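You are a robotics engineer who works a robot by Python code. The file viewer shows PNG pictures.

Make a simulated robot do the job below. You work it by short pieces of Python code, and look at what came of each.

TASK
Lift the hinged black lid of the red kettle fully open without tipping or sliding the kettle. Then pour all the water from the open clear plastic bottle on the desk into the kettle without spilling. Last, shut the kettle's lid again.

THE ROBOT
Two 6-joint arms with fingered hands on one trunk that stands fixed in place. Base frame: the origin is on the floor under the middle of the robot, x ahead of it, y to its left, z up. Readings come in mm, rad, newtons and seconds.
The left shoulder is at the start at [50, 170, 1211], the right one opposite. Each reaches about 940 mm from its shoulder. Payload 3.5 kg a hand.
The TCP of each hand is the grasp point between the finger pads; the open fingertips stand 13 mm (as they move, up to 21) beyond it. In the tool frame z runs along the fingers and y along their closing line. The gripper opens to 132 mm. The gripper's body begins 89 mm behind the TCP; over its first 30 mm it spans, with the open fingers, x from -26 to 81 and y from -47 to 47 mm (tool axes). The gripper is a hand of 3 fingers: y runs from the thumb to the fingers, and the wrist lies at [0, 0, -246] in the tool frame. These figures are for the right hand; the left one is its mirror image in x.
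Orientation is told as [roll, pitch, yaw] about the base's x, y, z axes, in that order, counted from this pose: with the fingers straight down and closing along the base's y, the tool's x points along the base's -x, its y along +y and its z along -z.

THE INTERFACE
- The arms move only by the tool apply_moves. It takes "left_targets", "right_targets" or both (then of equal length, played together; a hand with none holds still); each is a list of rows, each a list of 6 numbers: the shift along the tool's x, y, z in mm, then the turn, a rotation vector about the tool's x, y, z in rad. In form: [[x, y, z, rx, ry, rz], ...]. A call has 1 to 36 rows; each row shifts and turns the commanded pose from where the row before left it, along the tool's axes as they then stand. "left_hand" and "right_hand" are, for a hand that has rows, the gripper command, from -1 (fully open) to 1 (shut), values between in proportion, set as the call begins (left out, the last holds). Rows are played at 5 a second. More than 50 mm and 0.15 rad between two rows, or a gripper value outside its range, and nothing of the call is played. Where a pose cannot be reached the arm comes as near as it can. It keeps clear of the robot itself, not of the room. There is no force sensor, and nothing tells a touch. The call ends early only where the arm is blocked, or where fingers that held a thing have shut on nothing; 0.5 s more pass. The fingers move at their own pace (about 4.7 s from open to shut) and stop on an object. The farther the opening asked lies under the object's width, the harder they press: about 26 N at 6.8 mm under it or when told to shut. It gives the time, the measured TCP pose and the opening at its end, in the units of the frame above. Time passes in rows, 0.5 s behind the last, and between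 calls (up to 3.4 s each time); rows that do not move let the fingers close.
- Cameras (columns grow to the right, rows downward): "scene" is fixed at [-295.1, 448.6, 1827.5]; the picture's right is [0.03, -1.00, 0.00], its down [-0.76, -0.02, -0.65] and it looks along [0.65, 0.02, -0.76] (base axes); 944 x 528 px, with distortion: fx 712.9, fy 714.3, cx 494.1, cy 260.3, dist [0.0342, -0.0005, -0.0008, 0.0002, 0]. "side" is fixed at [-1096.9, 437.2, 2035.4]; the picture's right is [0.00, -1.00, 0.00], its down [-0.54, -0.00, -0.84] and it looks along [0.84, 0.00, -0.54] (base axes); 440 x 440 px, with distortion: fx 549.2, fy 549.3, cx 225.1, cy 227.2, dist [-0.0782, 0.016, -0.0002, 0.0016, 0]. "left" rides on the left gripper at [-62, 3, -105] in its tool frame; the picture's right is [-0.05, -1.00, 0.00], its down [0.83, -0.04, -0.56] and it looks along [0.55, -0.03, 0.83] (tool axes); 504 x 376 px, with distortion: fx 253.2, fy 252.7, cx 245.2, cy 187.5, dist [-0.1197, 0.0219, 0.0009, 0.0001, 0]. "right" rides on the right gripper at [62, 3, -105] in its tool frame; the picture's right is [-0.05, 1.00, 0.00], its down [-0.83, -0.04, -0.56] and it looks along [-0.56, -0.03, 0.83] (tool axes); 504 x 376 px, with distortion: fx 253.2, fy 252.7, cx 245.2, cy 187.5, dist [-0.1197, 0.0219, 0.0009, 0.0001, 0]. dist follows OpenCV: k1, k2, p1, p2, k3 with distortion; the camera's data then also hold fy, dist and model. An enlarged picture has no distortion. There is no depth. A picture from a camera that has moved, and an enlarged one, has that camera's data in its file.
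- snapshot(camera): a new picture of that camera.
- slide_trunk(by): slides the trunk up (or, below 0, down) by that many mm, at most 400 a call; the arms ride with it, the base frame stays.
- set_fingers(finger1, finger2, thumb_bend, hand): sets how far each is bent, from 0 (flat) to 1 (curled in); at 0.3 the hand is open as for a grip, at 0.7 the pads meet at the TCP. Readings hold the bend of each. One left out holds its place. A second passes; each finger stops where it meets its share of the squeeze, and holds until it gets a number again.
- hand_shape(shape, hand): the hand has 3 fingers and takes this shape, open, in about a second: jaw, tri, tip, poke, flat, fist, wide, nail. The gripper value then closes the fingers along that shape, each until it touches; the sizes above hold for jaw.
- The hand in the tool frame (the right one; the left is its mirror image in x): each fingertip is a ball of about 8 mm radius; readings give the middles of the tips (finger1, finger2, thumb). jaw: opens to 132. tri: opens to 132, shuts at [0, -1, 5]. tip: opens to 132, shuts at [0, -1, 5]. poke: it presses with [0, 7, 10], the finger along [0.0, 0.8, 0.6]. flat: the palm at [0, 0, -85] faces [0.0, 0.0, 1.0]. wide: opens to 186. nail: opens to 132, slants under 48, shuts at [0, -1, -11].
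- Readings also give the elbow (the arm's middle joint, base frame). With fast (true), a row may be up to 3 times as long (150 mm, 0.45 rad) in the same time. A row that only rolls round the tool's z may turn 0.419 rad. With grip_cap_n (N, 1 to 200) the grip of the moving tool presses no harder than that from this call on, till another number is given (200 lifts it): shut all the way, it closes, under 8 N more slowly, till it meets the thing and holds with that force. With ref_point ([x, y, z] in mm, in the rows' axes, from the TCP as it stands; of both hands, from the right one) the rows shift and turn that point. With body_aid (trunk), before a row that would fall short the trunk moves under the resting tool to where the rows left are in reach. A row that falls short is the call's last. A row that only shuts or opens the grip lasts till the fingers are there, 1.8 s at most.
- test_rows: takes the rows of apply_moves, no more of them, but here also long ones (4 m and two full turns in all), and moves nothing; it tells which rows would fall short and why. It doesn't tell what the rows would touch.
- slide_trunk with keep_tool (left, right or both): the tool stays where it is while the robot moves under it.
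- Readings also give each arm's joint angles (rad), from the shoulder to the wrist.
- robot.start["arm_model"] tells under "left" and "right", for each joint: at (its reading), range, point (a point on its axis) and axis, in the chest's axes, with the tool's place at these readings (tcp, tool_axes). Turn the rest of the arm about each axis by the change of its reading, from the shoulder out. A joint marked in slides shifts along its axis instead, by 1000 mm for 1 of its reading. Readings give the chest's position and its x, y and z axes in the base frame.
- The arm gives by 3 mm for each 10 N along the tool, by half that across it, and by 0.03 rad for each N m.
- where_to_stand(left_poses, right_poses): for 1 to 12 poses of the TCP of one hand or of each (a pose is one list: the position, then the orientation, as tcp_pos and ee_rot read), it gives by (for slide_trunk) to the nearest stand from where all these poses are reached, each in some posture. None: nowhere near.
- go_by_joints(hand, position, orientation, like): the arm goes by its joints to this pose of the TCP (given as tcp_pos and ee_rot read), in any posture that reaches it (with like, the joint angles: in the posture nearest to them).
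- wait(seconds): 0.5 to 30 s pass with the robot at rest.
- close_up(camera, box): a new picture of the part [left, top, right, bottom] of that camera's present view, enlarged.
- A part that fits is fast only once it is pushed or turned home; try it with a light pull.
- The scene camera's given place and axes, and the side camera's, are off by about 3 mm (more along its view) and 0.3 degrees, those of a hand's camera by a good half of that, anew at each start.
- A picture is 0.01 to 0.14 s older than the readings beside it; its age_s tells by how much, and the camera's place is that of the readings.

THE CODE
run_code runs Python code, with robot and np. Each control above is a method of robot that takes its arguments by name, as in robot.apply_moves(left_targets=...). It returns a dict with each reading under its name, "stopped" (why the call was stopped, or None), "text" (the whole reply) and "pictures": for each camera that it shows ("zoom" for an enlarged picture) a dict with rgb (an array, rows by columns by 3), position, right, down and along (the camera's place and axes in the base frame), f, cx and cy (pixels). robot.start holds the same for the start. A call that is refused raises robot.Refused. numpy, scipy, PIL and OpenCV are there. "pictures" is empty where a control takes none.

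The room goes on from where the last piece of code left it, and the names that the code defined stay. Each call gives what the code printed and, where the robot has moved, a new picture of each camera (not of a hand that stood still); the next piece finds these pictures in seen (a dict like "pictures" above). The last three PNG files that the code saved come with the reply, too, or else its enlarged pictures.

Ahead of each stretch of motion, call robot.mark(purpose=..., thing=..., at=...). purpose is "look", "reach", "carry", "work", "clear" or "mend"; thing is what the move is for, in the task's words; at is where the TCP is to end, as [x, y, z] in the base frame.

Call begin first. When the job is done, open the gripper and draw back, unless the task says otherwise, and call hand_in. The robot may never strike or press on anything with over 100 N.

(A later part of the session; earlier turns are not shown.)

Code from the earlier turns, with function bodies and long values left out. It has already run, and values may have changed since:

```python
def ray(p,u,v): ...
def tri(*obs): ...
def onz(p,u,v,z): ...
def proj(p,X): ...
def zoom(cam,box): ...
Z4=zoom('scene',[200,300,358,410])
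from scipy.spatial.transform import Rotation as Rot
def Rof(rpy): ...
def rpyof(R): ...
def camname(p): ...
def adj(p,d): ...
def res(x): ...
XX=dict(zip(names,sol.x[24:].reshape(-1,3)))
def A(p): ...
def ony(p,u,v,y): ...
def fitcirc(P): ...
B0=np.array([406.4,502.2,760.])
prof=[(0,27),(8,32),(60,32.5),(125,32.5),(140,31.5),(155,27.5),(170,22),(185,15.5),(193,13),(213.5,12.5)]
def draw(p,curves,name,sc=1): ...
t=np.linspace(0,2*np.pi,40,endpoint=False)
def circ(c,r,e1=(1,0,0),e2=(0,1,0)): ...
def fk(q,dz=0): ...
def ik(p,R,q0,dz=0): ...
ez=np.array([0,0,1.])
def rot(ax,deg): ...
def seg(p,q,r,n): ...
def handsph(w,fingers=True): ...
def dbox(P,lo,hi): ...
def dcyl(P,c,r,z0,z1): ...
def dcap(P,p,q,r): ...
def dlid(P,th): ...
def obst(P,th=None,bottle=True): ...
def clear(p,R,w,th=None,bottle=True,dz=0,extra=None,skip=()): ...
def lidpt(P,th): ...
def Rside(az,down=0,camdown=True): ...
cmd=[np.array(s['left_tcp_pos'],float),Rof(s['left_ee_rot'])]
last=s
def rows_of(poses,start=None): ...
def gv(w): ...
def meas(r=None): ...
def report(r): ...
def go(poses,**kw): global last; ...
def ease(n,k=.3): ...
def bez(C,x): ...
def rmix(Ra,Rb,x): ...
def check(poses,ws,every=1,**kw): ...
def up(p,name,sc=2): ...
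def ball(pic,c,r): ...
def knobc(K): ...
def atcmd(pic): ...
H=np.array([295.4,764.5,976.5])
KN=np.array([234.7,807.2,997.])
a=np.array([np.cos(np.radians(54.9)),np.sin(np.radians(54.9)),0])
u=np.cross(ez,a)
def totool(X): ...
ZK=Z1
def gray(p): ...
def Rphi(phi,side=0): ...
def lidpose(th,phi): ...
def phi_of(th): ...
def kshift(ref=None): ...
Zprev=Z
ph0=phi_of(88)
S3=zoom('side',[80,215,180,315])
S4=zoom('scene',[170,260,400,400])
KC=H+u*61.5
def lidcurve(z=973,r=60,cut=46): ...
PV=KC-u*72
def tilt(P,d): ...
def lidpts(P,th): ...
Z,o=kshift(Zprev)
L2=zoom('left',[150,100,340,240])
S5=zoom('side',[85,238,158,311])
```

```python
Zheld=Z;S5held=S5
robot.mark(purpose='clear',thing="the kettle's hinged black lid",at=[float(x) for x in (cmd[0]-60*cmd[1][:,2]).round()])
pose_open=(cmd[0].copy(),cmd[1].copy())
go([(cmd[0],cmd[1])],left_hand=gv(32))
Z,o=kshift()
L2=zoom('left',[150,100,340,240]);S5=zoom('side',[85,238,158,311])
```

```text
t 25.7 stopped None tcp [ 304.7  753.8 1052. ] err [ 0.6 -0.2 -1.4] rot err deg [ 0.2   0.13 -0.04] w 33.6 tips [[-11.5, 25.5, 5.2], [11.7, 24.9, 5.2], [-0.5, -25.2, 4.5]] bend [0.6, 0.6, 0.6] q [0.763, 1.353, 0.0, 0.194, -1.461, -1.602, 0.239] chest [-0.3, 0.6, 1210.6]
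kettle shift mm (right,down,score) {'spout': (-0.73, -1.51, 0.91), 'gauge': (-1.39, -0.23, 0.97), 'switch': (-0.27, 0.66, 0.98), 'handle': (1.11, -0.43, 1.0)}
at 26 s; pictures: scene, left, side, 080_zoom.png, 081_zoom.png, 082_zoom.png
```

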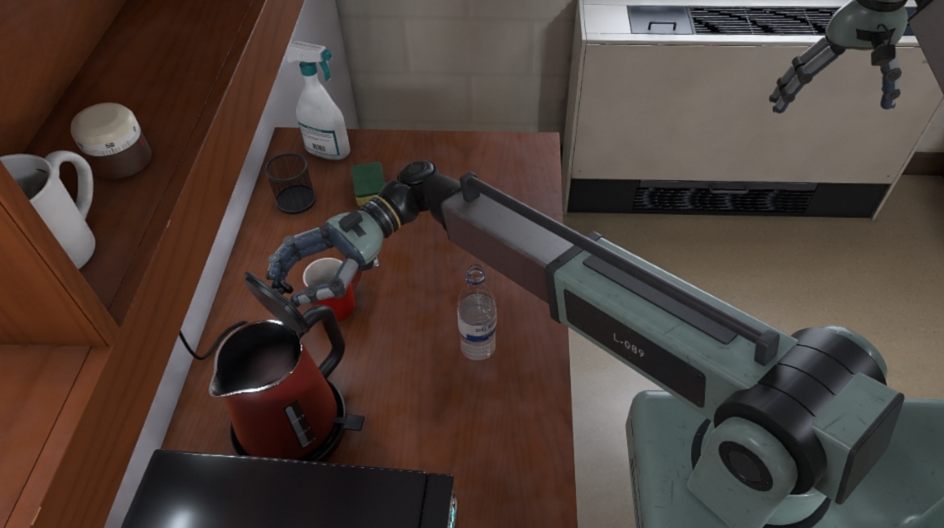

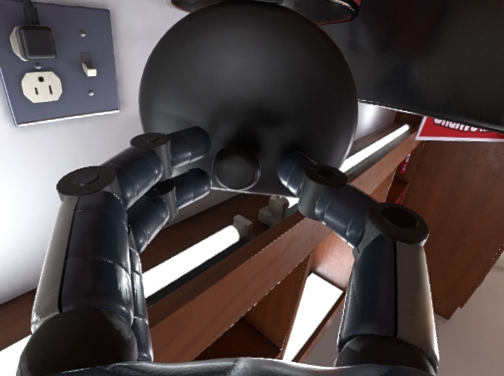

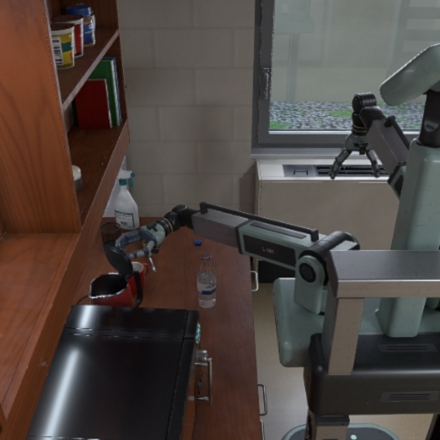

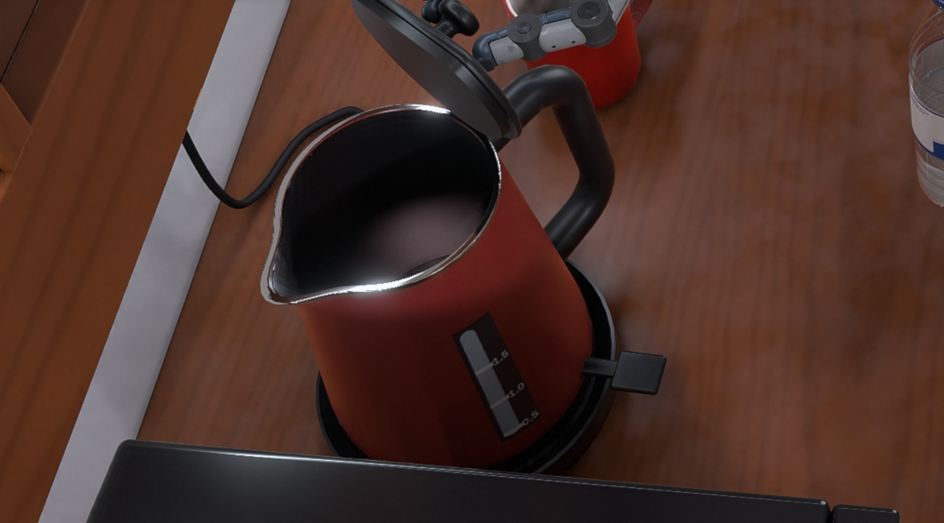

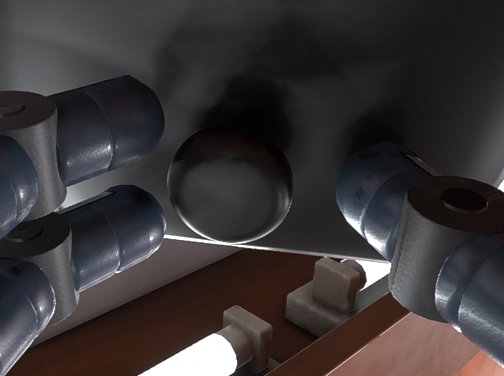

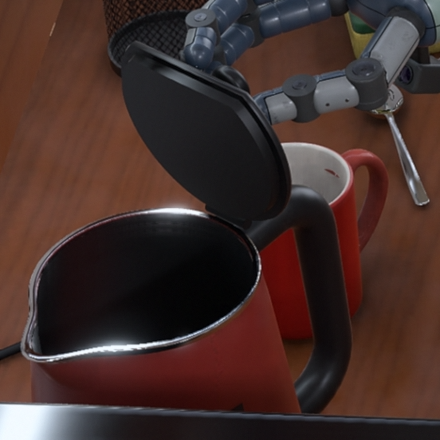

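```python
Lopen=L2;Zopen=Z;meas_open=meas()
S4=zoom('scene',[170,260,400,400])
print('knob open',tri((L2,230,183),(A(Z),459,15)),lidpt(KN,81))
def handsph(w,fingers=True):
    yt=w/2+8.5;y2=0.83*yt+16;y1=0.33*yt+41
    S={}
    S['fing']=sum([seg([x,sg*33,-88],[x,sg*y1,-45],12,5)+seg([x,sg*y1,-45],[x,sg*y2,-13],11,4)+seg([x,sg*y2,-13],[x,sg*yt,5],9,4) for x,sg in((12,1),(-12,1),(0,-1))],[])
    S['body']=seg([0,-20,-108],[0,20,-108],30,3)+seg([0,-15,-120],[0,15,-120],30,3)+seg([34,0,-100],[34,0,-125],14,3)
    S['cam']=seg([-25,3,-107],[-64,3,-107],18,4)
    S['wrist']=seg([0,0,-140],[0,0,-215],34,6)+[np.r_[0,0,-246,50]]
    return {k:np.array(v) for k,v in S.items()}
def dlid(P,th):
    Q=(P-H)@rot(a,th)+H
    return np.minimum(np.maximum(dcyl(Q,KC,60,966,982),(Q-KC)@u-43),np.linalg.norm(Q-KN,axis=1)-12)
HG=98;AZ=125
Rb=Rside(AZ);pb=B0+[0,0,HG]+2*Rb[:,2]
p0,Ra=cmd
def sm(x): x=np.clip(x,0,1);return x*x*(3-2*x)
def arcpath(C,n,k=.3):
    xs=np.linspace(0,1,300);P=np.array([bez(C,x) for x in xs]);L=np.r_[0,np.cumsum(np.linalg.norm(np.diff(P,axis=0),axis=1))]
    e=ease(n,k);return [bez(C,x) for x in np.interp(e*L[-1],L,xs)],e
PP,e=arcpath([p0,p0+[85,-65,20],[455,480,1110],pb+[18,-26,110],pb],21,.25)
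path=[(p,rmix(Ra,Rb,sm(x/.75))) for p,x in zip(PP,e)]
ws=np.minimum(33+28*.2*np.arange(1,22),104)
check(path,ws,th=81)
print(robot.test_rows(left_targets=rows_of(path))['text'])
# pour model
def bsph(): return np.array([[h-HG,0,-2,r] for h,r in[(25,35),(40,32),(60,32),(80,32),(100,32),(120,32),(135,31),(150,28),(165,23),(180,17),(195,16),(205,13)]])
def pourR(tau,psi): return Rside(psi+90)@rot([0,0,1],tau)
LIP=np.array([213.5-HG,12.5,-2])
def pourpose(tau,psi,lip):
    R=pourR(tau,psi);return np.array(lip)-R@LIP,R
def bpts(p,R):
    P=np.vstack([np.c_[np.full(40,h-HG),r*np.cos(t),r*np.sin(t)-2] for h in np.arange(0,214,5.33) for r in[np.interp(h,*zip(*prof))+(3 if 193<h<202 else 0)]])
    return np.c_[P@R.T+p,np.zeros(len(P))]
def clearb(p,R,th=81,dz=0): return clear(p,R,62,th,False,dz,bpts(p,R))
for tau,psi,la,lu,lz in[(60,47,-18,8,55),(75,47,-15,8,36),(85,47,-15,8,28),(95,46,-15,8,22),(110,44,-12,8,18),(125,42,-8,8,18),(135,40,-8,8,20)]:
    p,R=pourpose(tau,psi,KC+a*la+u*lu+ez*lz)
    print(tau,p.round(),ik(p,R,[.8,1.2,0,.1,-1.5,-1.6,.3-np.radians(tau)]).round(2),clearb(p,R))
```

```text
knob open (array([ 306.5,  757.8, 1051.1]), [1.0, 1.0]) [ 302.486  759.559 1053.008]
0 [ 307.  752. 1054.] [ 0.76  1.36  0.    0.19 -1.46 -1.61  0.23]  [(6, 'fing', 'lid'), (59, 'cam', 'handle'), (64, 'fing', 'kettle')]
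1 [ 316.  744. 1056.] [ 0.74  1.36  0.    0.2  -1.45 -1.62  0.23]  [(13, 'fing', 'lid'), (69, 'fing', 'handle'), (70, 'cam', 'handle')]
2 [ 328.  732. 1059.] [ 0.71  1.36  0.    0.19 -1.45 -1.65  0.23]  [(25, 'fing', 'lid'), (72, 'fing', 'handle'), (73, 'arm', 'bottle')]
3 [ 342.  714. 1063.] [ 0.67  1.37  0.    0.19 -1.45 -1.68  0.23]  [(43, 'fing', 'lid'), (76, 'arm', 'bottle'), (76, 'fing', 'handle')]
4 [ 356.  693. 1066.] [ 0.63  1.37  0.    0.19 -1.45 -1.71  0.23]  [(65, 'fing', 'lid'), (82, 'arm', 'bottle'), (85, 'fing', 'handle')]
5 [ 369.  671. 1068.] [ 0.58  1.37  0.    0.18 -1.45 -1.74  0.24]  [(74, 'cam', 'bottle'), (89, 'fing', 'lid'), (90, 'arm', 'bottle')]
6 [ 382.  647. 1069.] [ 0.54  1.36  0.    0.17 -1.46 -1.76  0.24]  [(60, 'cam', 'bottle'), (82, 'body', 'bottle'), (89, 'wrist', 'bottle')]
7 [ 393.  624. 1068.] [ 0.49  1.35  0.    0.17 -1.46 -1.79  0.25]  [(50, 'cam', 'bottle'), (75, 'body', 'bottle'), (86, 'wrist', 'bottle')]
8 [ 402.  599. 1064.] [ 0.44  1.34  0.    0.16 -1.46 -1.81  0.26]  [(44, 'cam', 'bottle'), (71, 'body', 'bottle'), (81, 'fing', 'bottle')]
9 [ 411.  576. 1058.] [ 0.39  1.32  0.    0.16 -1.46 -1.84  0.28]  [(45, 'cam', 'bottle'), (68, 'body', 'bottle'), (73, 'fing', 'bottle')]
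10 [ 418.  552. 1047.] [ 0.34  1.29  0.    0.15 -1.46 -1.86  0.3 ]  [(52, 'cam', 'bottle'), (62, 'fing', 'bottle'), (67, 'body', 'bottle')]
11 [ 422.  532. 1032.] [ 0.3   1.26  0.    0.15 -1.45 -1.88  0.33]  [(50, 'fing', 'bottle'), (63, 'cam', 'bottle'), (67, 'body', 'bottle')]
12 [ 424.  515. 1012.] [ 0.27  1.22  0.    0.15 -1.44 -1.9   0.37]  [(35, 'fing', 'bottle'), (64, 'cam', 'bottle'), (69, 'body', 'bottle')]
13 [424. 503. 989.] [ 0.25  1.18  0.    0.16 -1.42 -1.91  0.42]  [(23, 'fing', 'bottle'), (68, 'cam', 'bottle'), (71, 'body', 'bottle')]
14 [422. 497. 963.] [ 0.24  1.13  0.    0.16 -1.41 -1.91  0.46]  [(26, 'fing', 'bottle'), (68, 'body', 'bottle'), (71, 'cam', 'bottle')]
15 [418. 494. 938.] [ 0.23  1.09  0.    0.17 -1.39 -1.9   0.51]  [(18, 'fing', 'bottle'), (60, 'body', 'bottle'), (71, 'cam', 'bottle')]
16 [414. 495. 912.] [ 0.24  1.05  0.    0.18 -1.38 -1.89  0.55]  [(17, 'fing', 'bottle'), (57, 'body', 'bottle'), (68, 'cam', 'bottle')]
17 [411. 498. 890.] [ 0.24  1.02  0.    0.19 -1.37 -1.88  0.58]  [(19, 'fing', 'bottle'), (48, 'cam', 'desk'), (52, 'body', 'bottle')]
18 [408. 501. 873.] [ 0.25  0.99  0.    0.2  -1.37 -1.87  0.61]  [(19, 'fing', 'bottle'), (31, 'cam', 'desk'), (48, 'body', 'bottle')]
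19 [406. 503. 862.] [ 0.26  0.98  0.    0.2  -1.37 -1.86  0.63]  [(20, 'cam', 'desk'), (20, 'fing', 'bottle'), (45, 'body', 'bottle')]
20 [405. 504. 858.] [ 0.26  0.97  0.    0.2  -1.36 -1.86  0.63]  [(16, 'cam', 'desk'), (20, 'fing', 'bottle'), (44, 'body', 'bottle')]
every row is in reach
left fingertips at the last pose, as now bent (base frame): [[422.0, 523.0, 844.0], [422.0, 523.0, 868.0], [382.0, 493.0, 855.0]]
60 [154. 713. 978.] [ 0.92  1.11  0.    0.1  -1.61 -1.48 -0.59] [(9, 'held', 'kettle'), (16, 'fing', 'kettle'), (18, 'held', 'mw')]
75 [150. 710. 988.] [ 0.92  1.13  0.    0.1  -1.61 -1.48 -0.86] [(8, 'held', 'kettle'), (9, 'held', 'mw'), (32, 'fing', 'kettle')]
85 [ 149.  709. 1000.] [ 0.92  1.15  0.    0.09 -1.61 -1.48 -1.06] [(6, 'held', 'mw'), (11, 'held', 'kettle'), (38, 'held', 'lid')]
95 [ 149.  712. 1015.] [ 0.93  1.17  0.    0.08 -1.62 -1.46 -1.26] [(5, 'held', 'mw'), (14, 'held', 'kettle'), (37, 'held', 'lid')]
110 [ 155.  724. 1039.] [ 0.94  1.22  0.    0.08 -1.63 -1.41 -1.56] [(10, 'held', 'kettle'), (20, 'held', 'mw'), (31, 'body', 'lid')]
125 [ 168.  741. 1064.] [ 0.94  1.28  0.    0.08 -1.63 -1.37 -1.88] [(8, 'held', 'kettle'), (19, 'body', 'lid'), (29, 'held', 'lid')]
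135 [ 177.  753. 1081.] [ 0.94  1.31  0.    0.08 -1.63 -1.33 -2.09] [(10, 'held', 'kettle'), (15, 'body', 'lid'), (26, 'held', 'lid')]
at 26 s; pictures: scene, side, 084_zoom.png
```

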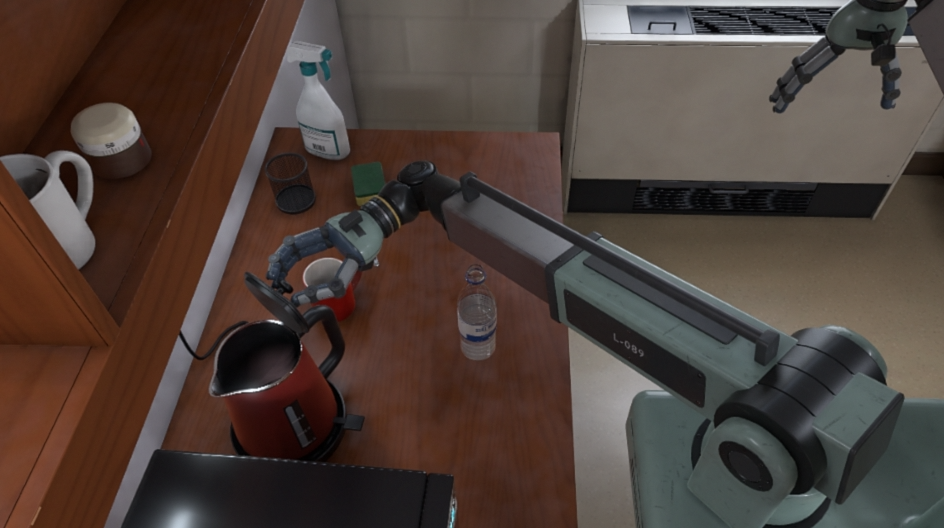

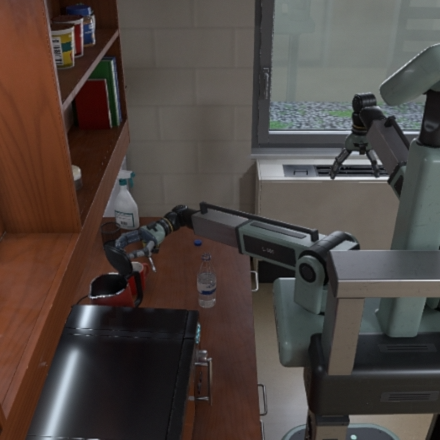

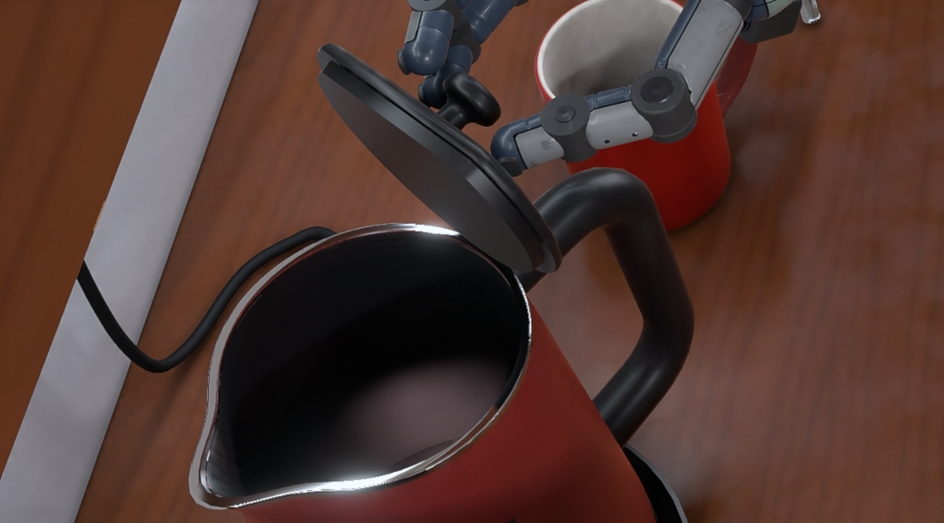

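```python
Sx=zoom('side',[125,205,198,278])
p,R=meas()
cs=[np.array([p+R@np.array([x,3,z]) for z in np.arange(-160,-80,4)]) for x in(-62,-81,-100)]
draw(A(Sx),cs,'o1.png',2)
```

```text
at 26 s; pictures: o1.png
```

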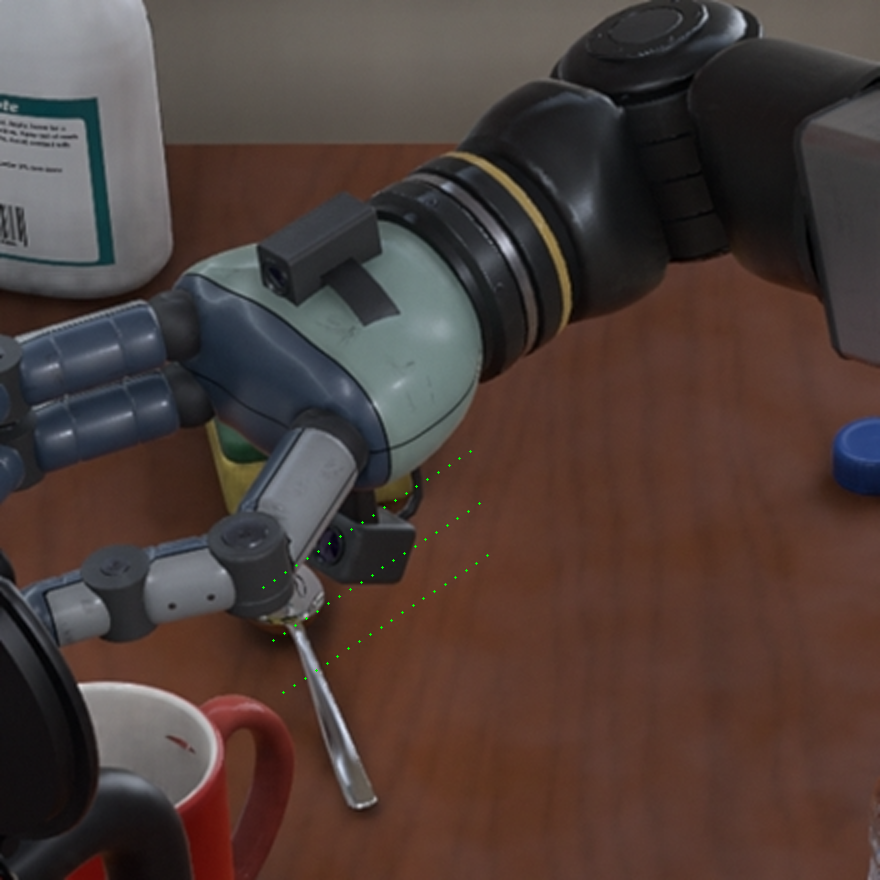

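```python
robot.mark(purpose='reach',thing='the open clear plastic bottle',at=[float(x) for x in pb.round()])
go(path,left_hand=gv(106))
L1=zoom('left',[90,60,410,300]);S2=zoom('scene',[400,245,620,385]);S3=zoom('side',[165,235,265,335])
p,R=meas();print(totool(B0+[0,0,HG]))
cs=[circ(B0+[0,0,h],r) for h,r in prof]
draw(L1,cs,'o1.png',2);draw(A(S2),[cs[0],cs[-1]],'o2.png');draw(A(S3),[cs[0],cs[-1]],'o3.png',2)
```

```text
t 30.6 stopped None tcp [403.9 503.5 855.6] err [-1.4 -0.3 -2.4] rot err deg [-0.02  0.1  -0.  ] w 104.7 tips [[-12.4, 61.6, 4.9], [12.2, 60.1, 5.1], [0.5, -61.6, 4.1]] bend [0.38, 0.38, 0.38] q [0.26, 0.965, 0.0, 0.204, -1.367, -1.857, 0.634] chest [-0.2, 0.2, 1210.6]
[ 2.4  1.3 -2.5]
at 31 s; pictures: scene, left, side, o1.png, o2.png, o3.png
```

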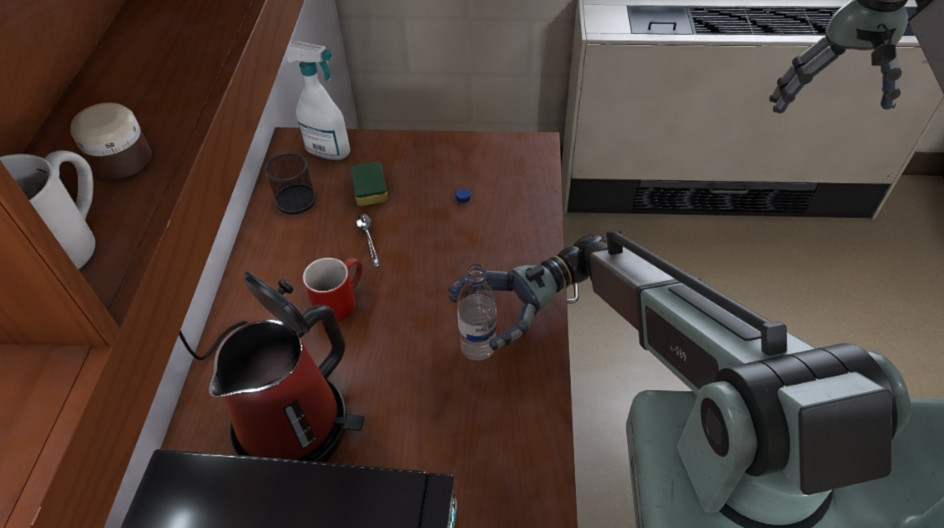

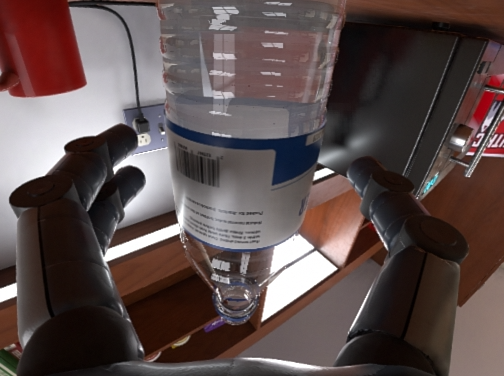

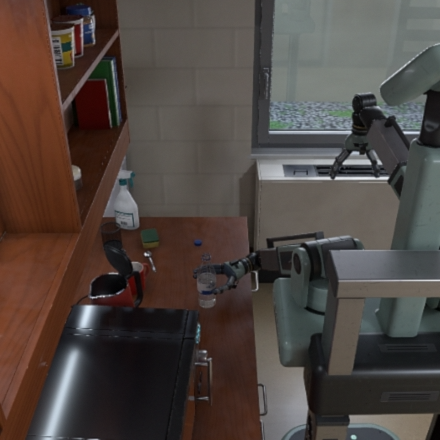

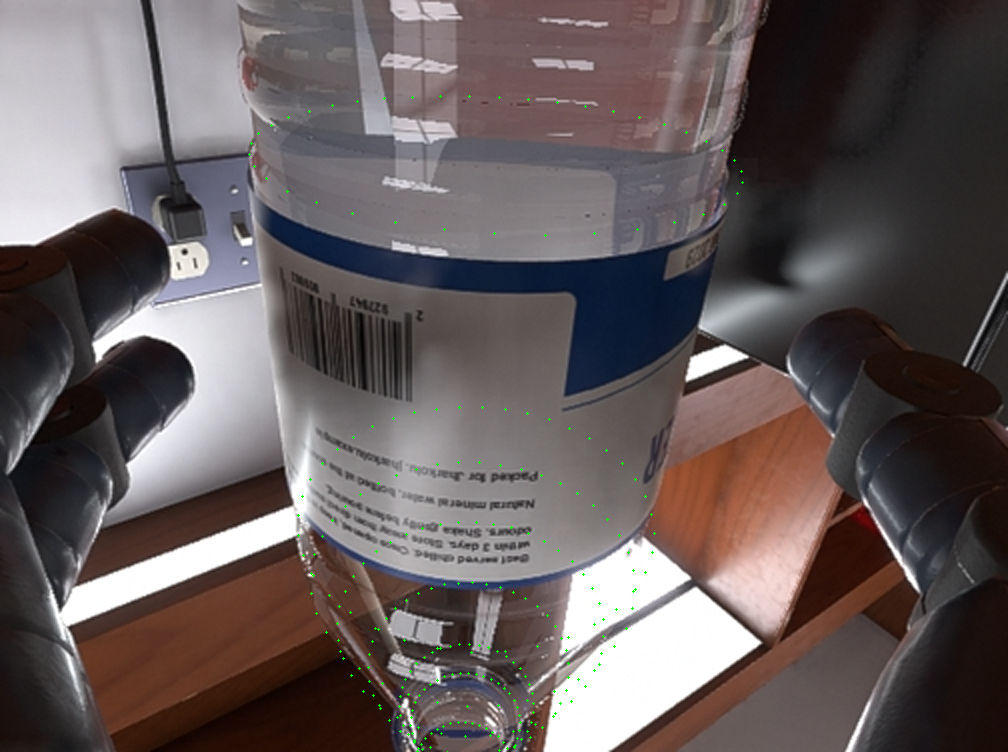

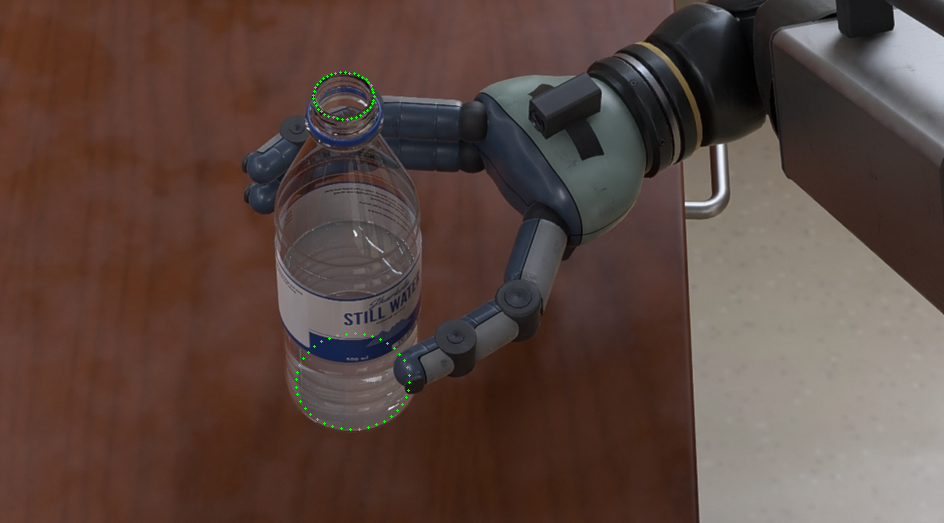

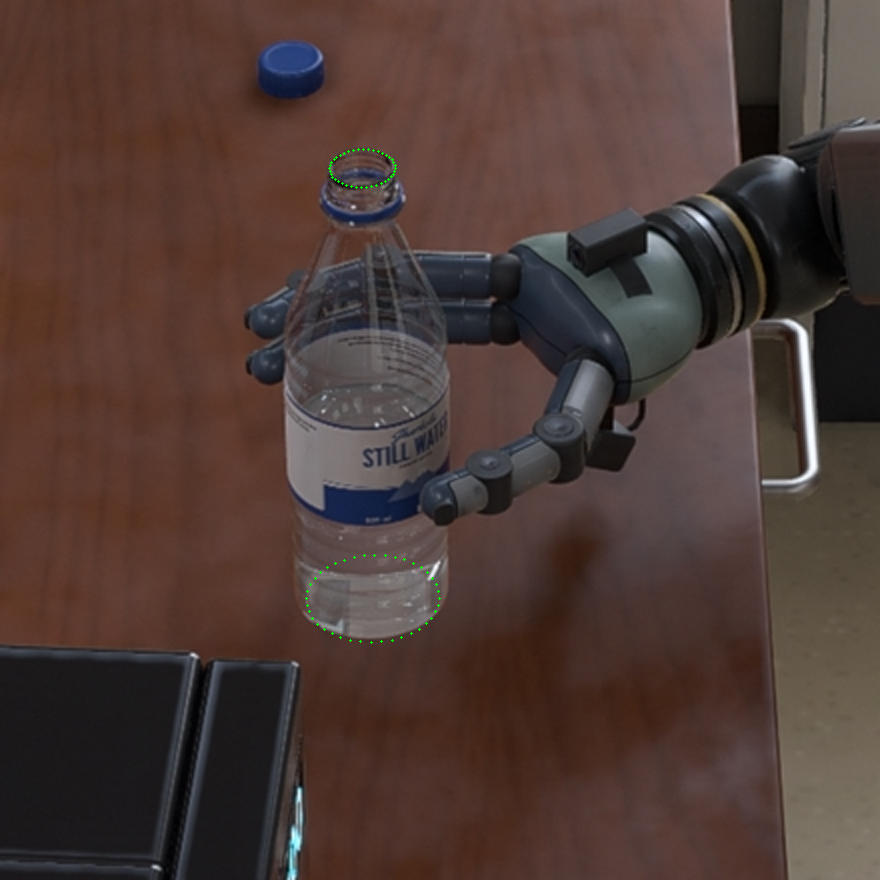

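```python
go([(cmd[0],cmd[1])]*2,left_hand=1,grip_cap_n=18)
pose_grasp=(cmd[0].copy(),cmd[1].copy());meas_grasp=meas()
Lg=zoom('left',[90,100,410,340]);S2=zoom('scene',[400,245,620,385]);S3=zoom('side',[165,235,265,335])
draw(Lg,[cs[-1]],'o1.png',2);draw(A(S2),[cs[0],cs[-1]],'o2.png');draw(A(S3),[cs[0],cs[-1],circ(B0+[0,0,85],31)],'o3.png',2)
# how much the bottle holds at each tilt
prof=[(0,27),(8,31.5),(60,31.5),(125,31.5),(135,31.5),(155,25.5),(170,20),(185,14.5),(193,12.5),(213.5,12.5)]
g=np.mgrid[1:213.5:1.5,-32:32:1.,-32:32:1.].reshape(3,-1).T
ins=np.hypot(g[:,1],g[:,2])<np.interp(g[:,0],*zip(*prof))-1.2;g=g[ins];dv=1.5e-3
print('total',len(g)*dv,'now',(g[:,0]<85).sum()*dv)
for tau in range(60,126,5):
    c,sn=np.cos(np.radians(tau)),np.sin(np.radians(tau))
    hh=g[:,0]*c-g[:,1]*sn;hs=np.linspace(135,213.5,50);lip=(hs*c-(np.interp(hs,*zip(*prof))-1.2)*sn).max()
    print(tau,round(((hh<lip)&((g[:,0]<190)|(tau<=90))).sum()*dv) if tau<110 else 0,end='; ')
```

```text
t 33.5 stopped None tcp [404.1 503.7 855.7] err [-1.2 -0.1 -2.3] rot err deg [-0.02  0.1  -0.  ] w 52.6 tips [[-11.8, 34.9, 5.6], [12.2, 34.5, 5.6], [-0.5, -34.4, 3.9]] bend [0.54, 0.54, 0.54] q [0.26, 0.965, 0.0, 0.204, -1.367, -1.857, 0.634] chest [-0.2, 0.3, 1210.6]
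total 478.899 now 239.292
60 469; 65 460; 70 442; 75 409; 80 340; 85 232; 90 118; 95 43; 100 11; 105 2; 110 0; 115 0; 120 0; 125 0;
at 34 s; pictures: scene, left, side, o1.png, o2.png, o3.png
```

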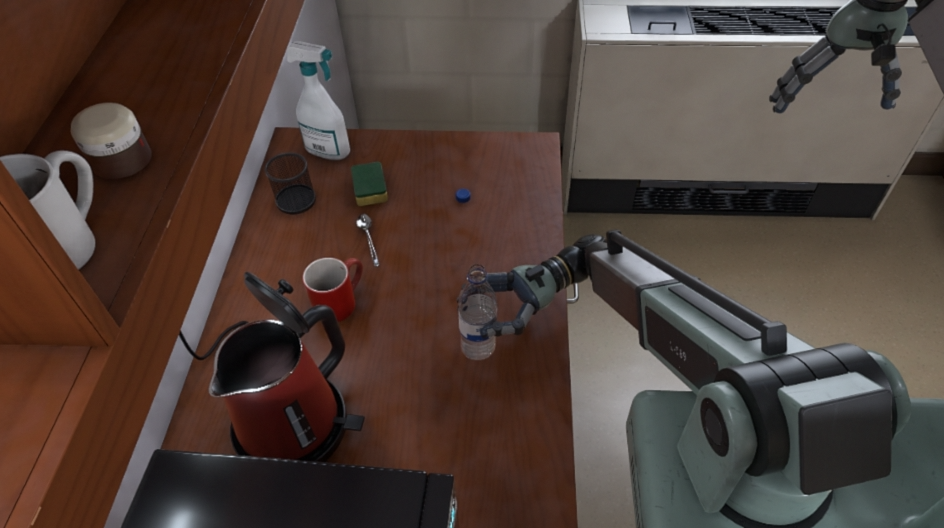

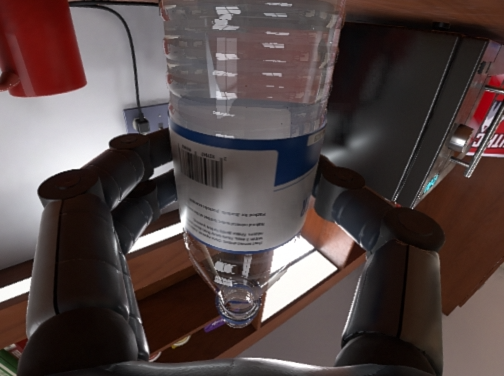

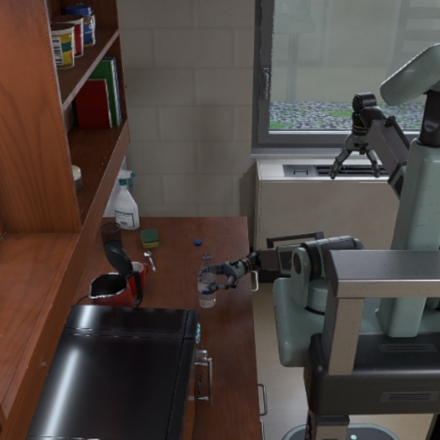

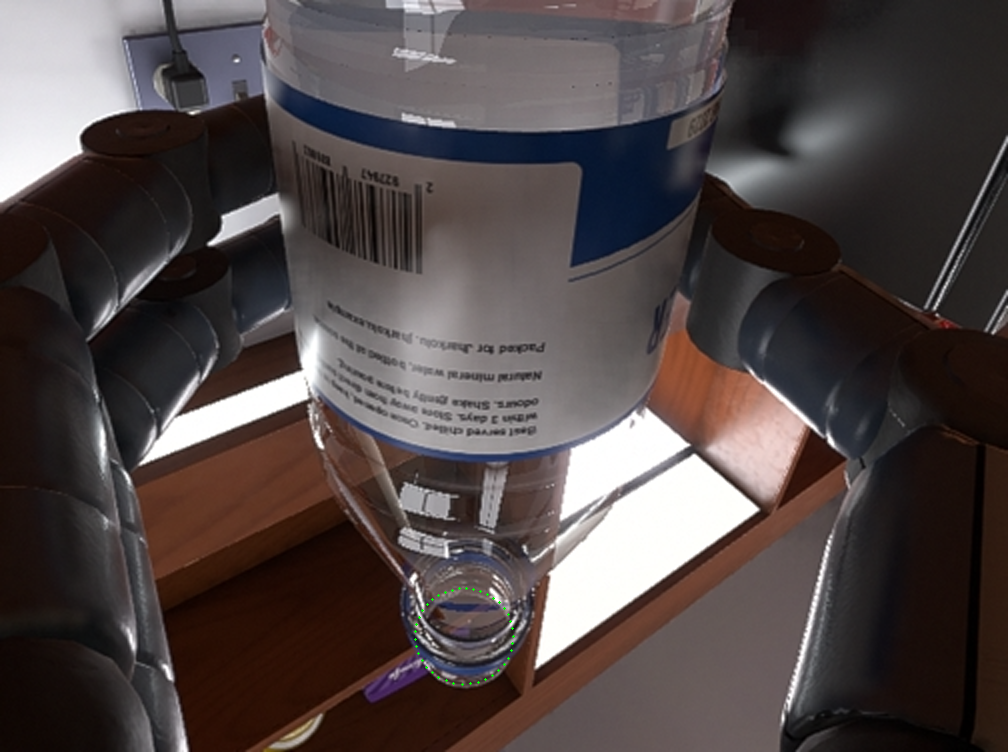

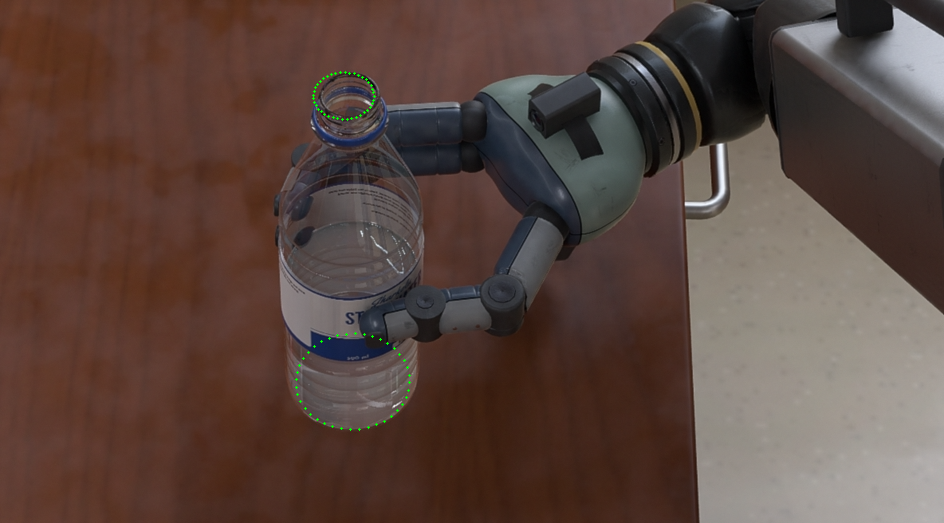

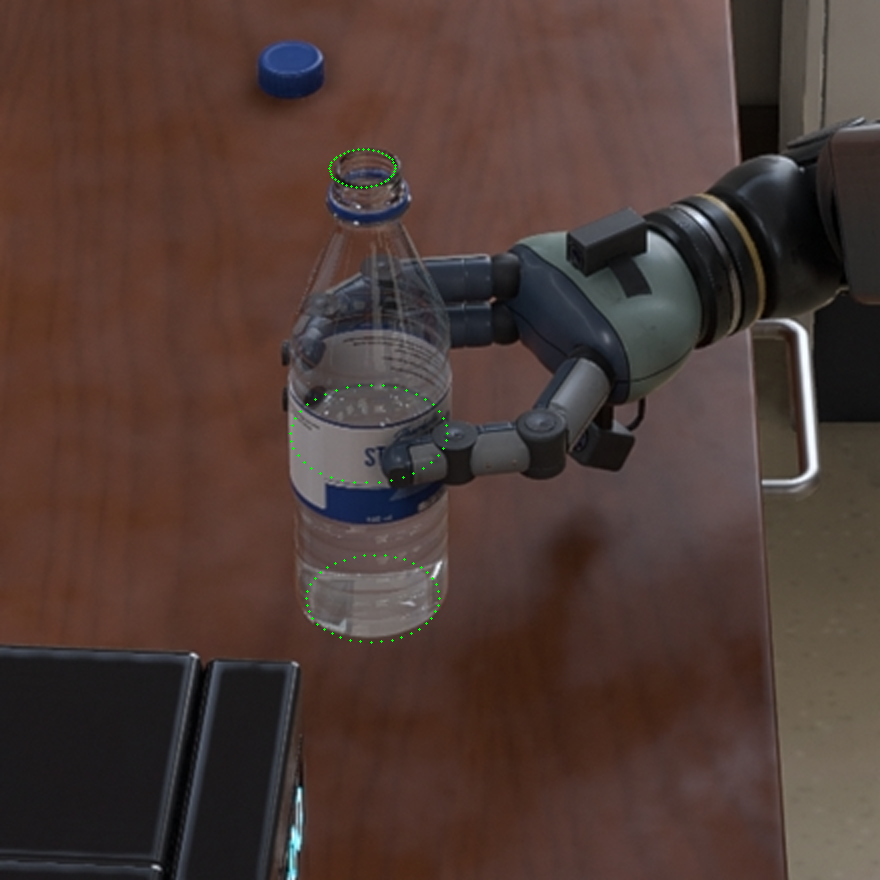

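```python
from scipy.interpolate import PchipInterpolator
cmd[0]=cmd[0]+[-0.3,-0.2,-1.6];pose_grasp=(cmd[0].copy(),cmd[1].copy())
a=np.array([np.cos(np.radians(53.9)),np.sin(np.radians(53.9)),0]);u=np.cross(ez,a)
KC=np.array([245.3,800.0,970.]);H=KC-61.5*u+6.5*ez;KN=KC+12.7*u+27*ez
HG=95.8;BZ=-3.5
LIP=np.array([213.5-HG,12.5,BZ])
def bpts(p,R):
    P=np.vstack([np.c_[np.full(40,h-HG),r*np.cos(t),r*np.sin(t)+BZ] for h in np.arange(0,214,5.33) for r in[np.interp(h,*zip(*prof))+(3 if 193<h<202 else 0)]])
    return np.c_[P@R.T+p,np.zeros(len(P))]
def clearb(p,R,th=82,dz=0): return clear(p,R,54,th,False,dz,bpts(p,R))
KF=np.array([(50,55,-28,7,80),(60,55,-25,7,62),(72,55,-22,7,45),(85,55,-21,7,31),(95,54,-21,7,24),(110,49,-18,8,21),(125,42,-13,9,21)],float)
kf=PchipInterpolator(KF[:,0],KF[:,1:])
def pour(tau):
    psi,la,lu,lz=kf(tau);return pourpose(tau,psi,KC+a*la+u*lu+ez*lz)
for tau in(50,60,72,80,85,90,95,100,105,110,118,125): print(tau,pour(tau)[0].round(),clearb(*pour(tau)))
def carry(x):
    p0=pose_grasp[0];p1=pour(50)[0]
    p=bez([p0,p0+[0,0,95],p1-70*u-75*a+ez*5,p1-45*a-ez*2,p1],x)
    return p,pourR(50*np.clip((x-.3)/.7,0,1)**1.6,AZ-90+(55-AZ+90)*sm((x-.1)/.85))
def resample(dense,n,k=.25,wr=120):
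    L=np.r_[0,np.cumsum([np.hypot(np.linalg.norm(b[0]-c[0]),wr*Rot.from_matrix(b[1].T@c[1]).magnitude()) for b,c in zip(dense,dense[1:])])]
    out=[]
    for v in ease(n,k)*L[-1]:
        x=np.interp(v,L,np.arange(len(L)));i=min(int(x),len(L)-2);f=x-i
        out.append(((1-f)*dense[i][0]+f*dense[i+1][0],rmix(dense[i][1],dense[i+1][1],f)))
    return out
def tiltof(R): return np.degrees(np.arccos(np.clip(R[2,0],-1,1)))
path=resample([carry(x) for x in np.linspace(0,1,100)]+[pour(x) for x in np.arange(51,68.1,1)],28)
q=last['left_joint angles']
for p,R in path:
    q=ik(p,R,q);print(p.round(),round(tiltof(R)),q.round(2),clearb(p,R))
print(robot.test_rows(left_targets=rows_of(path+[pour(x) for x in(80,90,100,110,118,125)]))['text'])
```

```text
50 [164. 703. 984.] [(14, 'fing', 'kettle'), (20, 'held', 'kettle'), (30, 'held', 'lid')]
60 [160. 697. 984.] [(20, 'held', 'kettle'), (26, 'fing', 'kettle'), (32, 'held', 'lid')]
72 [157. 693. 991.] [(18, 'held', 'kettle'), (29, 'held', 'mw'), (33, 'held', 'lid')]
80 [157. 692. 998.] [(17, 'held', 'kettle'), (27, 'held', 'mw'), (33, 'held', 'lid')]
85 [ 157.  692. 1003.] [(17, 'held', 'kettle'), (26, 'held', 'mw'), (33, 'held', 'lid')]
90 [ 156.  693. 1009.] [(18, 'held', 'kettle'), (26, 'held', 'mw'), (32, 'held', 'lid')]
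95 [ 156.  695. 1017.] [(19, 'held', 'kettle'), (25, 'held', 'mw'), (32, 'held', 'lid')]
100 [ 156.  699. 1025.] [(19, 'held', 'kettle'), (23, 'held', 'mw'), (32, 'held', 'lid')]
105 [ 156.  705. 1034.] [(17, 'held', 'kettle'), (24, 'held', 'mw'), (32, 'held', 'lid')]
110 [ 156.  712. 1043.] [(16, 'held', 'kettle'), (30, 'held', 'mw'), (32, 'held', 'lid')]
118 [ 158.  725. 1057.] [(14, 'held', 'kettle'), (28, 'body', 'lid'), (32, 'held', 'lid')]
125 [ 162.  738. 1069.] [(13, 'held', 'kettle'), (23, 'body', 'lid'), (32, 'held', 'lid')]
[405. 504. 859.] 0 [ 0.26  0.97  0.    0.2  -1.36 -1.86  0.63] [(3, 'held', 'desk'), (17, 'cam', 'desk'), (56, 'wrist', 'desk')]
[404. 504. 865.] 0 [ 0.26  0.98  0.    0.2  -1.37 -1.86  0.62] [(9, 'held', 'desk'), (23, 'cam', 'desk'), (62, 'wrist', 'desk')]
[401. 505. 875.] 0 [ 0.26  0.99  0.    0.19 -1.37 -1.86  0.61] [(19, 'held', 'desk'), (33, 'cam', 'desk'), (71, 'wrist', 'desk')]
[395. 508. 887.] 0 [ 0.27  1.    0.    0.18 -1.38 -1.86  0.6 ] [(32, 'held', 'desk'), (45, 'cam', 'desk'), (82, 'wrist', 'desk')]
[385. 512. 900.] 0 [ 0.28  1.01  0.    0.17 -1.39 -1.85  0.58] [(44, 'held', 'desk'), (58, 'cam', 'desk'), (93, 'wrist', 'desk')]
[372. 519. 912.] 0 [ 0.31  1.02  0.    0.15 -1.4  -1.84  0.57] [(56, 'held', 'desk'), (70, 'cam', 'desk'), (104, 'wrist', 'desk')]
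[357. 526. 923.] 0 [ 0.33  1.03  0.    0.14 -1.41 -1.82  0.56] [(67, 'held', 'desk'), (81, 'cam', 'desk'), (113, 'wrist', 'desk')]
[342. 534. 932.] 0 [ 0.36  1.04  0.    0.13 -1.42 -1.81  0.55] [(76, 'held', 'desk'), (90, 'cam', 'desk'), (122, 'wrist', 'desk')]
[325. 542. 940.] 0 [ 0.39  1.04  0.    0.11 -1.43 -1.8   0.55] [(84, 'held', 'desk'), (98, 'cam', 'desk'), (130, 'wrist', 'desk')]
[309. 550. 947.] 0 [ 0.42  1.04  0.    0.1  -1.44 -1.79  0.53] [(91, 'held', 'desk'), (105, 'cam', 'desk'), (131, 'fing', 'handle')]
[293. 559. 953.] 1 [ 0.46  1.05  0.    0.1  -1.45 -1.77  0.51] [(96, 'held', 'desk'), (111, 'cam', 'desk'), (123, 'fing', 'handle')]
[277. 569. 958.] 2 [ 0.5   1.05  0.    0.09 -1.46 -1.76  0.49] [(101, 'held', 'desk'), (116, 'cam', 'desk'), (118, 'fing', 'handle')]
[261. 578. 963.] 4 [ 0.54  1.06  0.    0.08 -1.47 -1.74  0.45] [(106, 'held', 'desk'), (111, 'held', 'lid'), (112, 'fing', 'handle')]
[245. 589. 967.] 6 [ 0.58  1.06  0.    0.08 -1.48 -1.73  0.41] [(100, 'fing', 'lid'), (100, 'held', 'lid'), (107, 'fing', 'handle')]
[229. 599. 971.] 8 [ 0.62  1.07  0.    0.08 -1.49 -1.71  0.37] [(89, 'fing', 'lid'), (90, 'held', 'lid'), (102, 'fing', 'kettle')]
[214. 610. 974.] 10 [ 0.67  1.07  0.    0.08 -1.5  -1.7   0.32] [(81, 'fing', 'lid'), (82, 'held', 'lid'), (90, 'fing', 'kettle')]
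[200. 622. 977.] 13 [ 0.71  1.08  0.    0.08 -1.51 -1.68  0.26] [(72, 'fing', 'lid'), (74, 'held', 'lid'), (80, 'fing', 'kettle')]
[187. 634. 979.] 17 [ 0.75  1.09  0.    0.08 -1.52 -1.67  0.19] [(66, 'fing', 'lid'), (68, 'held', 'lid'), (69, 'fing', 'kettle')]
[175. 646. 981.] 21 [ 0.79  1.1   0.    0.09 -1.52 -1.66  0.1 ] [(57, 'fing', 'kettle'), (60, 'held', 'lid'), (62, 'fing', 'lid')]
[165. 660. 982.] 26 [ 0.83  1.11  0.    0.09 -1.53 -1.65  0.01] [(47, 'fing', 'kettle'), (49, 'held', 'lid'), (57, 'fing', 'lid')]
[159. 673. 983.] 32 [ 0.86  1.12  0.    0.1  -1.53 -1.65 -0.11] [(37, 'fing', 'kettle'), (39, 'held', 'lid'), (48, 'held', 'mw')]
[158. 687. 983.] 39 [ 0.88  1.13  0.    0.12 -1.54 -1.64 -0.24] [(27, 'fing', 'kettle'), (32, 'held', 'lid'), (40, 'held', 'kettle')]
[161. 698. 984.] 46 [ 0.89  1.14  0.    0.13 -1.54 -1.64 -0.37] [(18, 'fing', 'kettle'), (27, 'held', 'kettle'), (30, 'held', 'lid')]
[163. 701. 983.] 53 [ 0.89  1.15  0.    0.13 -1.54 -1.63 -0.5 ] [(17, 'fing', 'kettle'), (20, 'held', 'kettle'), (31, 'held', 'lid')]
[160. 698. 984.] 59 [ 0.89  1.14  0.    0.13 -1.54 -1.63 -0.6 ] [(20, 'held', 'kettle'), (25, 'fing', 'kettle'), (32, 'held', 'lid')]
[159. 696. 985.] 64 [ 0.89  1.14  0.    0.12 -1.54 -1.64 -0.69] [(19, 'held', 'kettle'), (30, 'fing', 'kettle'), (32, 'held', 'lid')]
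[158. 695. 987.] 67 [ 0.89  1.15  0.    0.12 -1.54 -1.64 -0.74] [(18, 'held', 'kettle'), (31, 'held', 'mw'), (33, 'fing', 'kettle')]
[158. 695. 988.] 68 [ 0.89  1.15  0.    0.12 -1.54 -1.64 -0.76] [(18, 'held', 'kettle'), (31, 'held', 'mw'), (33, 'held', 'lid')]
every row is in reach
left fingertips at the last pose, as now bent (base frame): [[136.0, 722.0, 1047.0], [151.0, 735.0, 1034.0], [174.0, 754.0, 1097.0]]
at 34 s; pictures: scene, side
```

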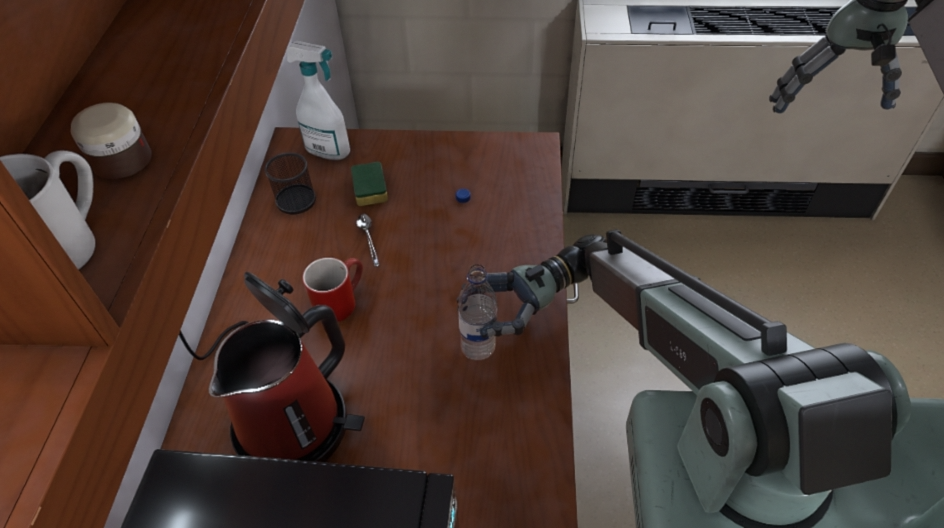

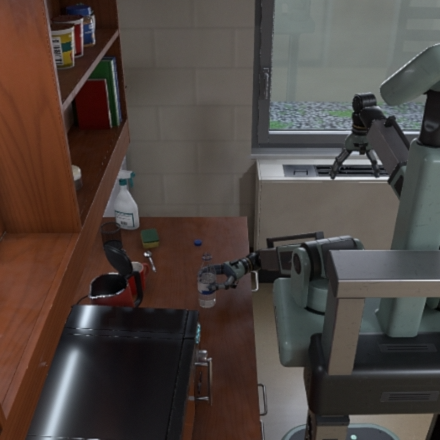

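```python
KF[0]=(50,55,-37,7,80);KF[1]=(60,55,-28,7,63)
kf=PchipInterpolator(KF[:,0],KF[:,1:])
path=resample([carry(x) for x in np.linspace(0,.92,100)],24)
print([clearb(*q)[0] for q in path[-6:]],np.abs(np.array(rows_of(path))[:,3:]).max())
robot.mark(purpose='carry',thing='the open clear plastic bottle',at=[float(x) for x in pour(68)[0].round()])
go(path)
def held_curves():
    p,R=meas();return [circ(p+R@np.array([h-HG,0,BZ]),r,R[:,1],R[:,2]) for h,r in(prof[0],prof[-1])]
def look(box=[170,250,500,480]):
    global Lh,Sa,Sb
    Lh=zoom('left',[90,100,410,340]);Sa=zoom('scene',box);Sb=zoom('side',[80,225,190,335]);c=held_curves()
    draw(Lh,c[1:],'o1.png',2);draw(A(Sa),c,'o2.png');draw(A(Sb),c,'o3.png',2)
look()
```

```text
[(61, 'fing', 'kettle'), (50, 'held', 'mw'), (42, 'held', 'mw'), (38, 'fing', 'kettle'), (34, 'fing', 'kettle'), (33, 'fing', 'kettle')] 0.08781018326289283
t 39.1 stopped None tcp [153.3 683.7 982.1] err [ 0.4  0.6 -1.4] rot err deg [ 0.09 -0.05  0.01] w 52.8 tips [[-11.8, 34.9, 5.6], [12.2, 34.5, 5.6], [-0.5, -34.4, 3.9]] bend [0.54, 0.54, 0.54] q [0.885, 1.129, 0.0, 0.11, -1.539, -1.637, -0.274] chest [-0.4, 0.7, 1210.6]
at 39 s; pictures: scene, left, side, o1.png, o2.png, o3.png
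```

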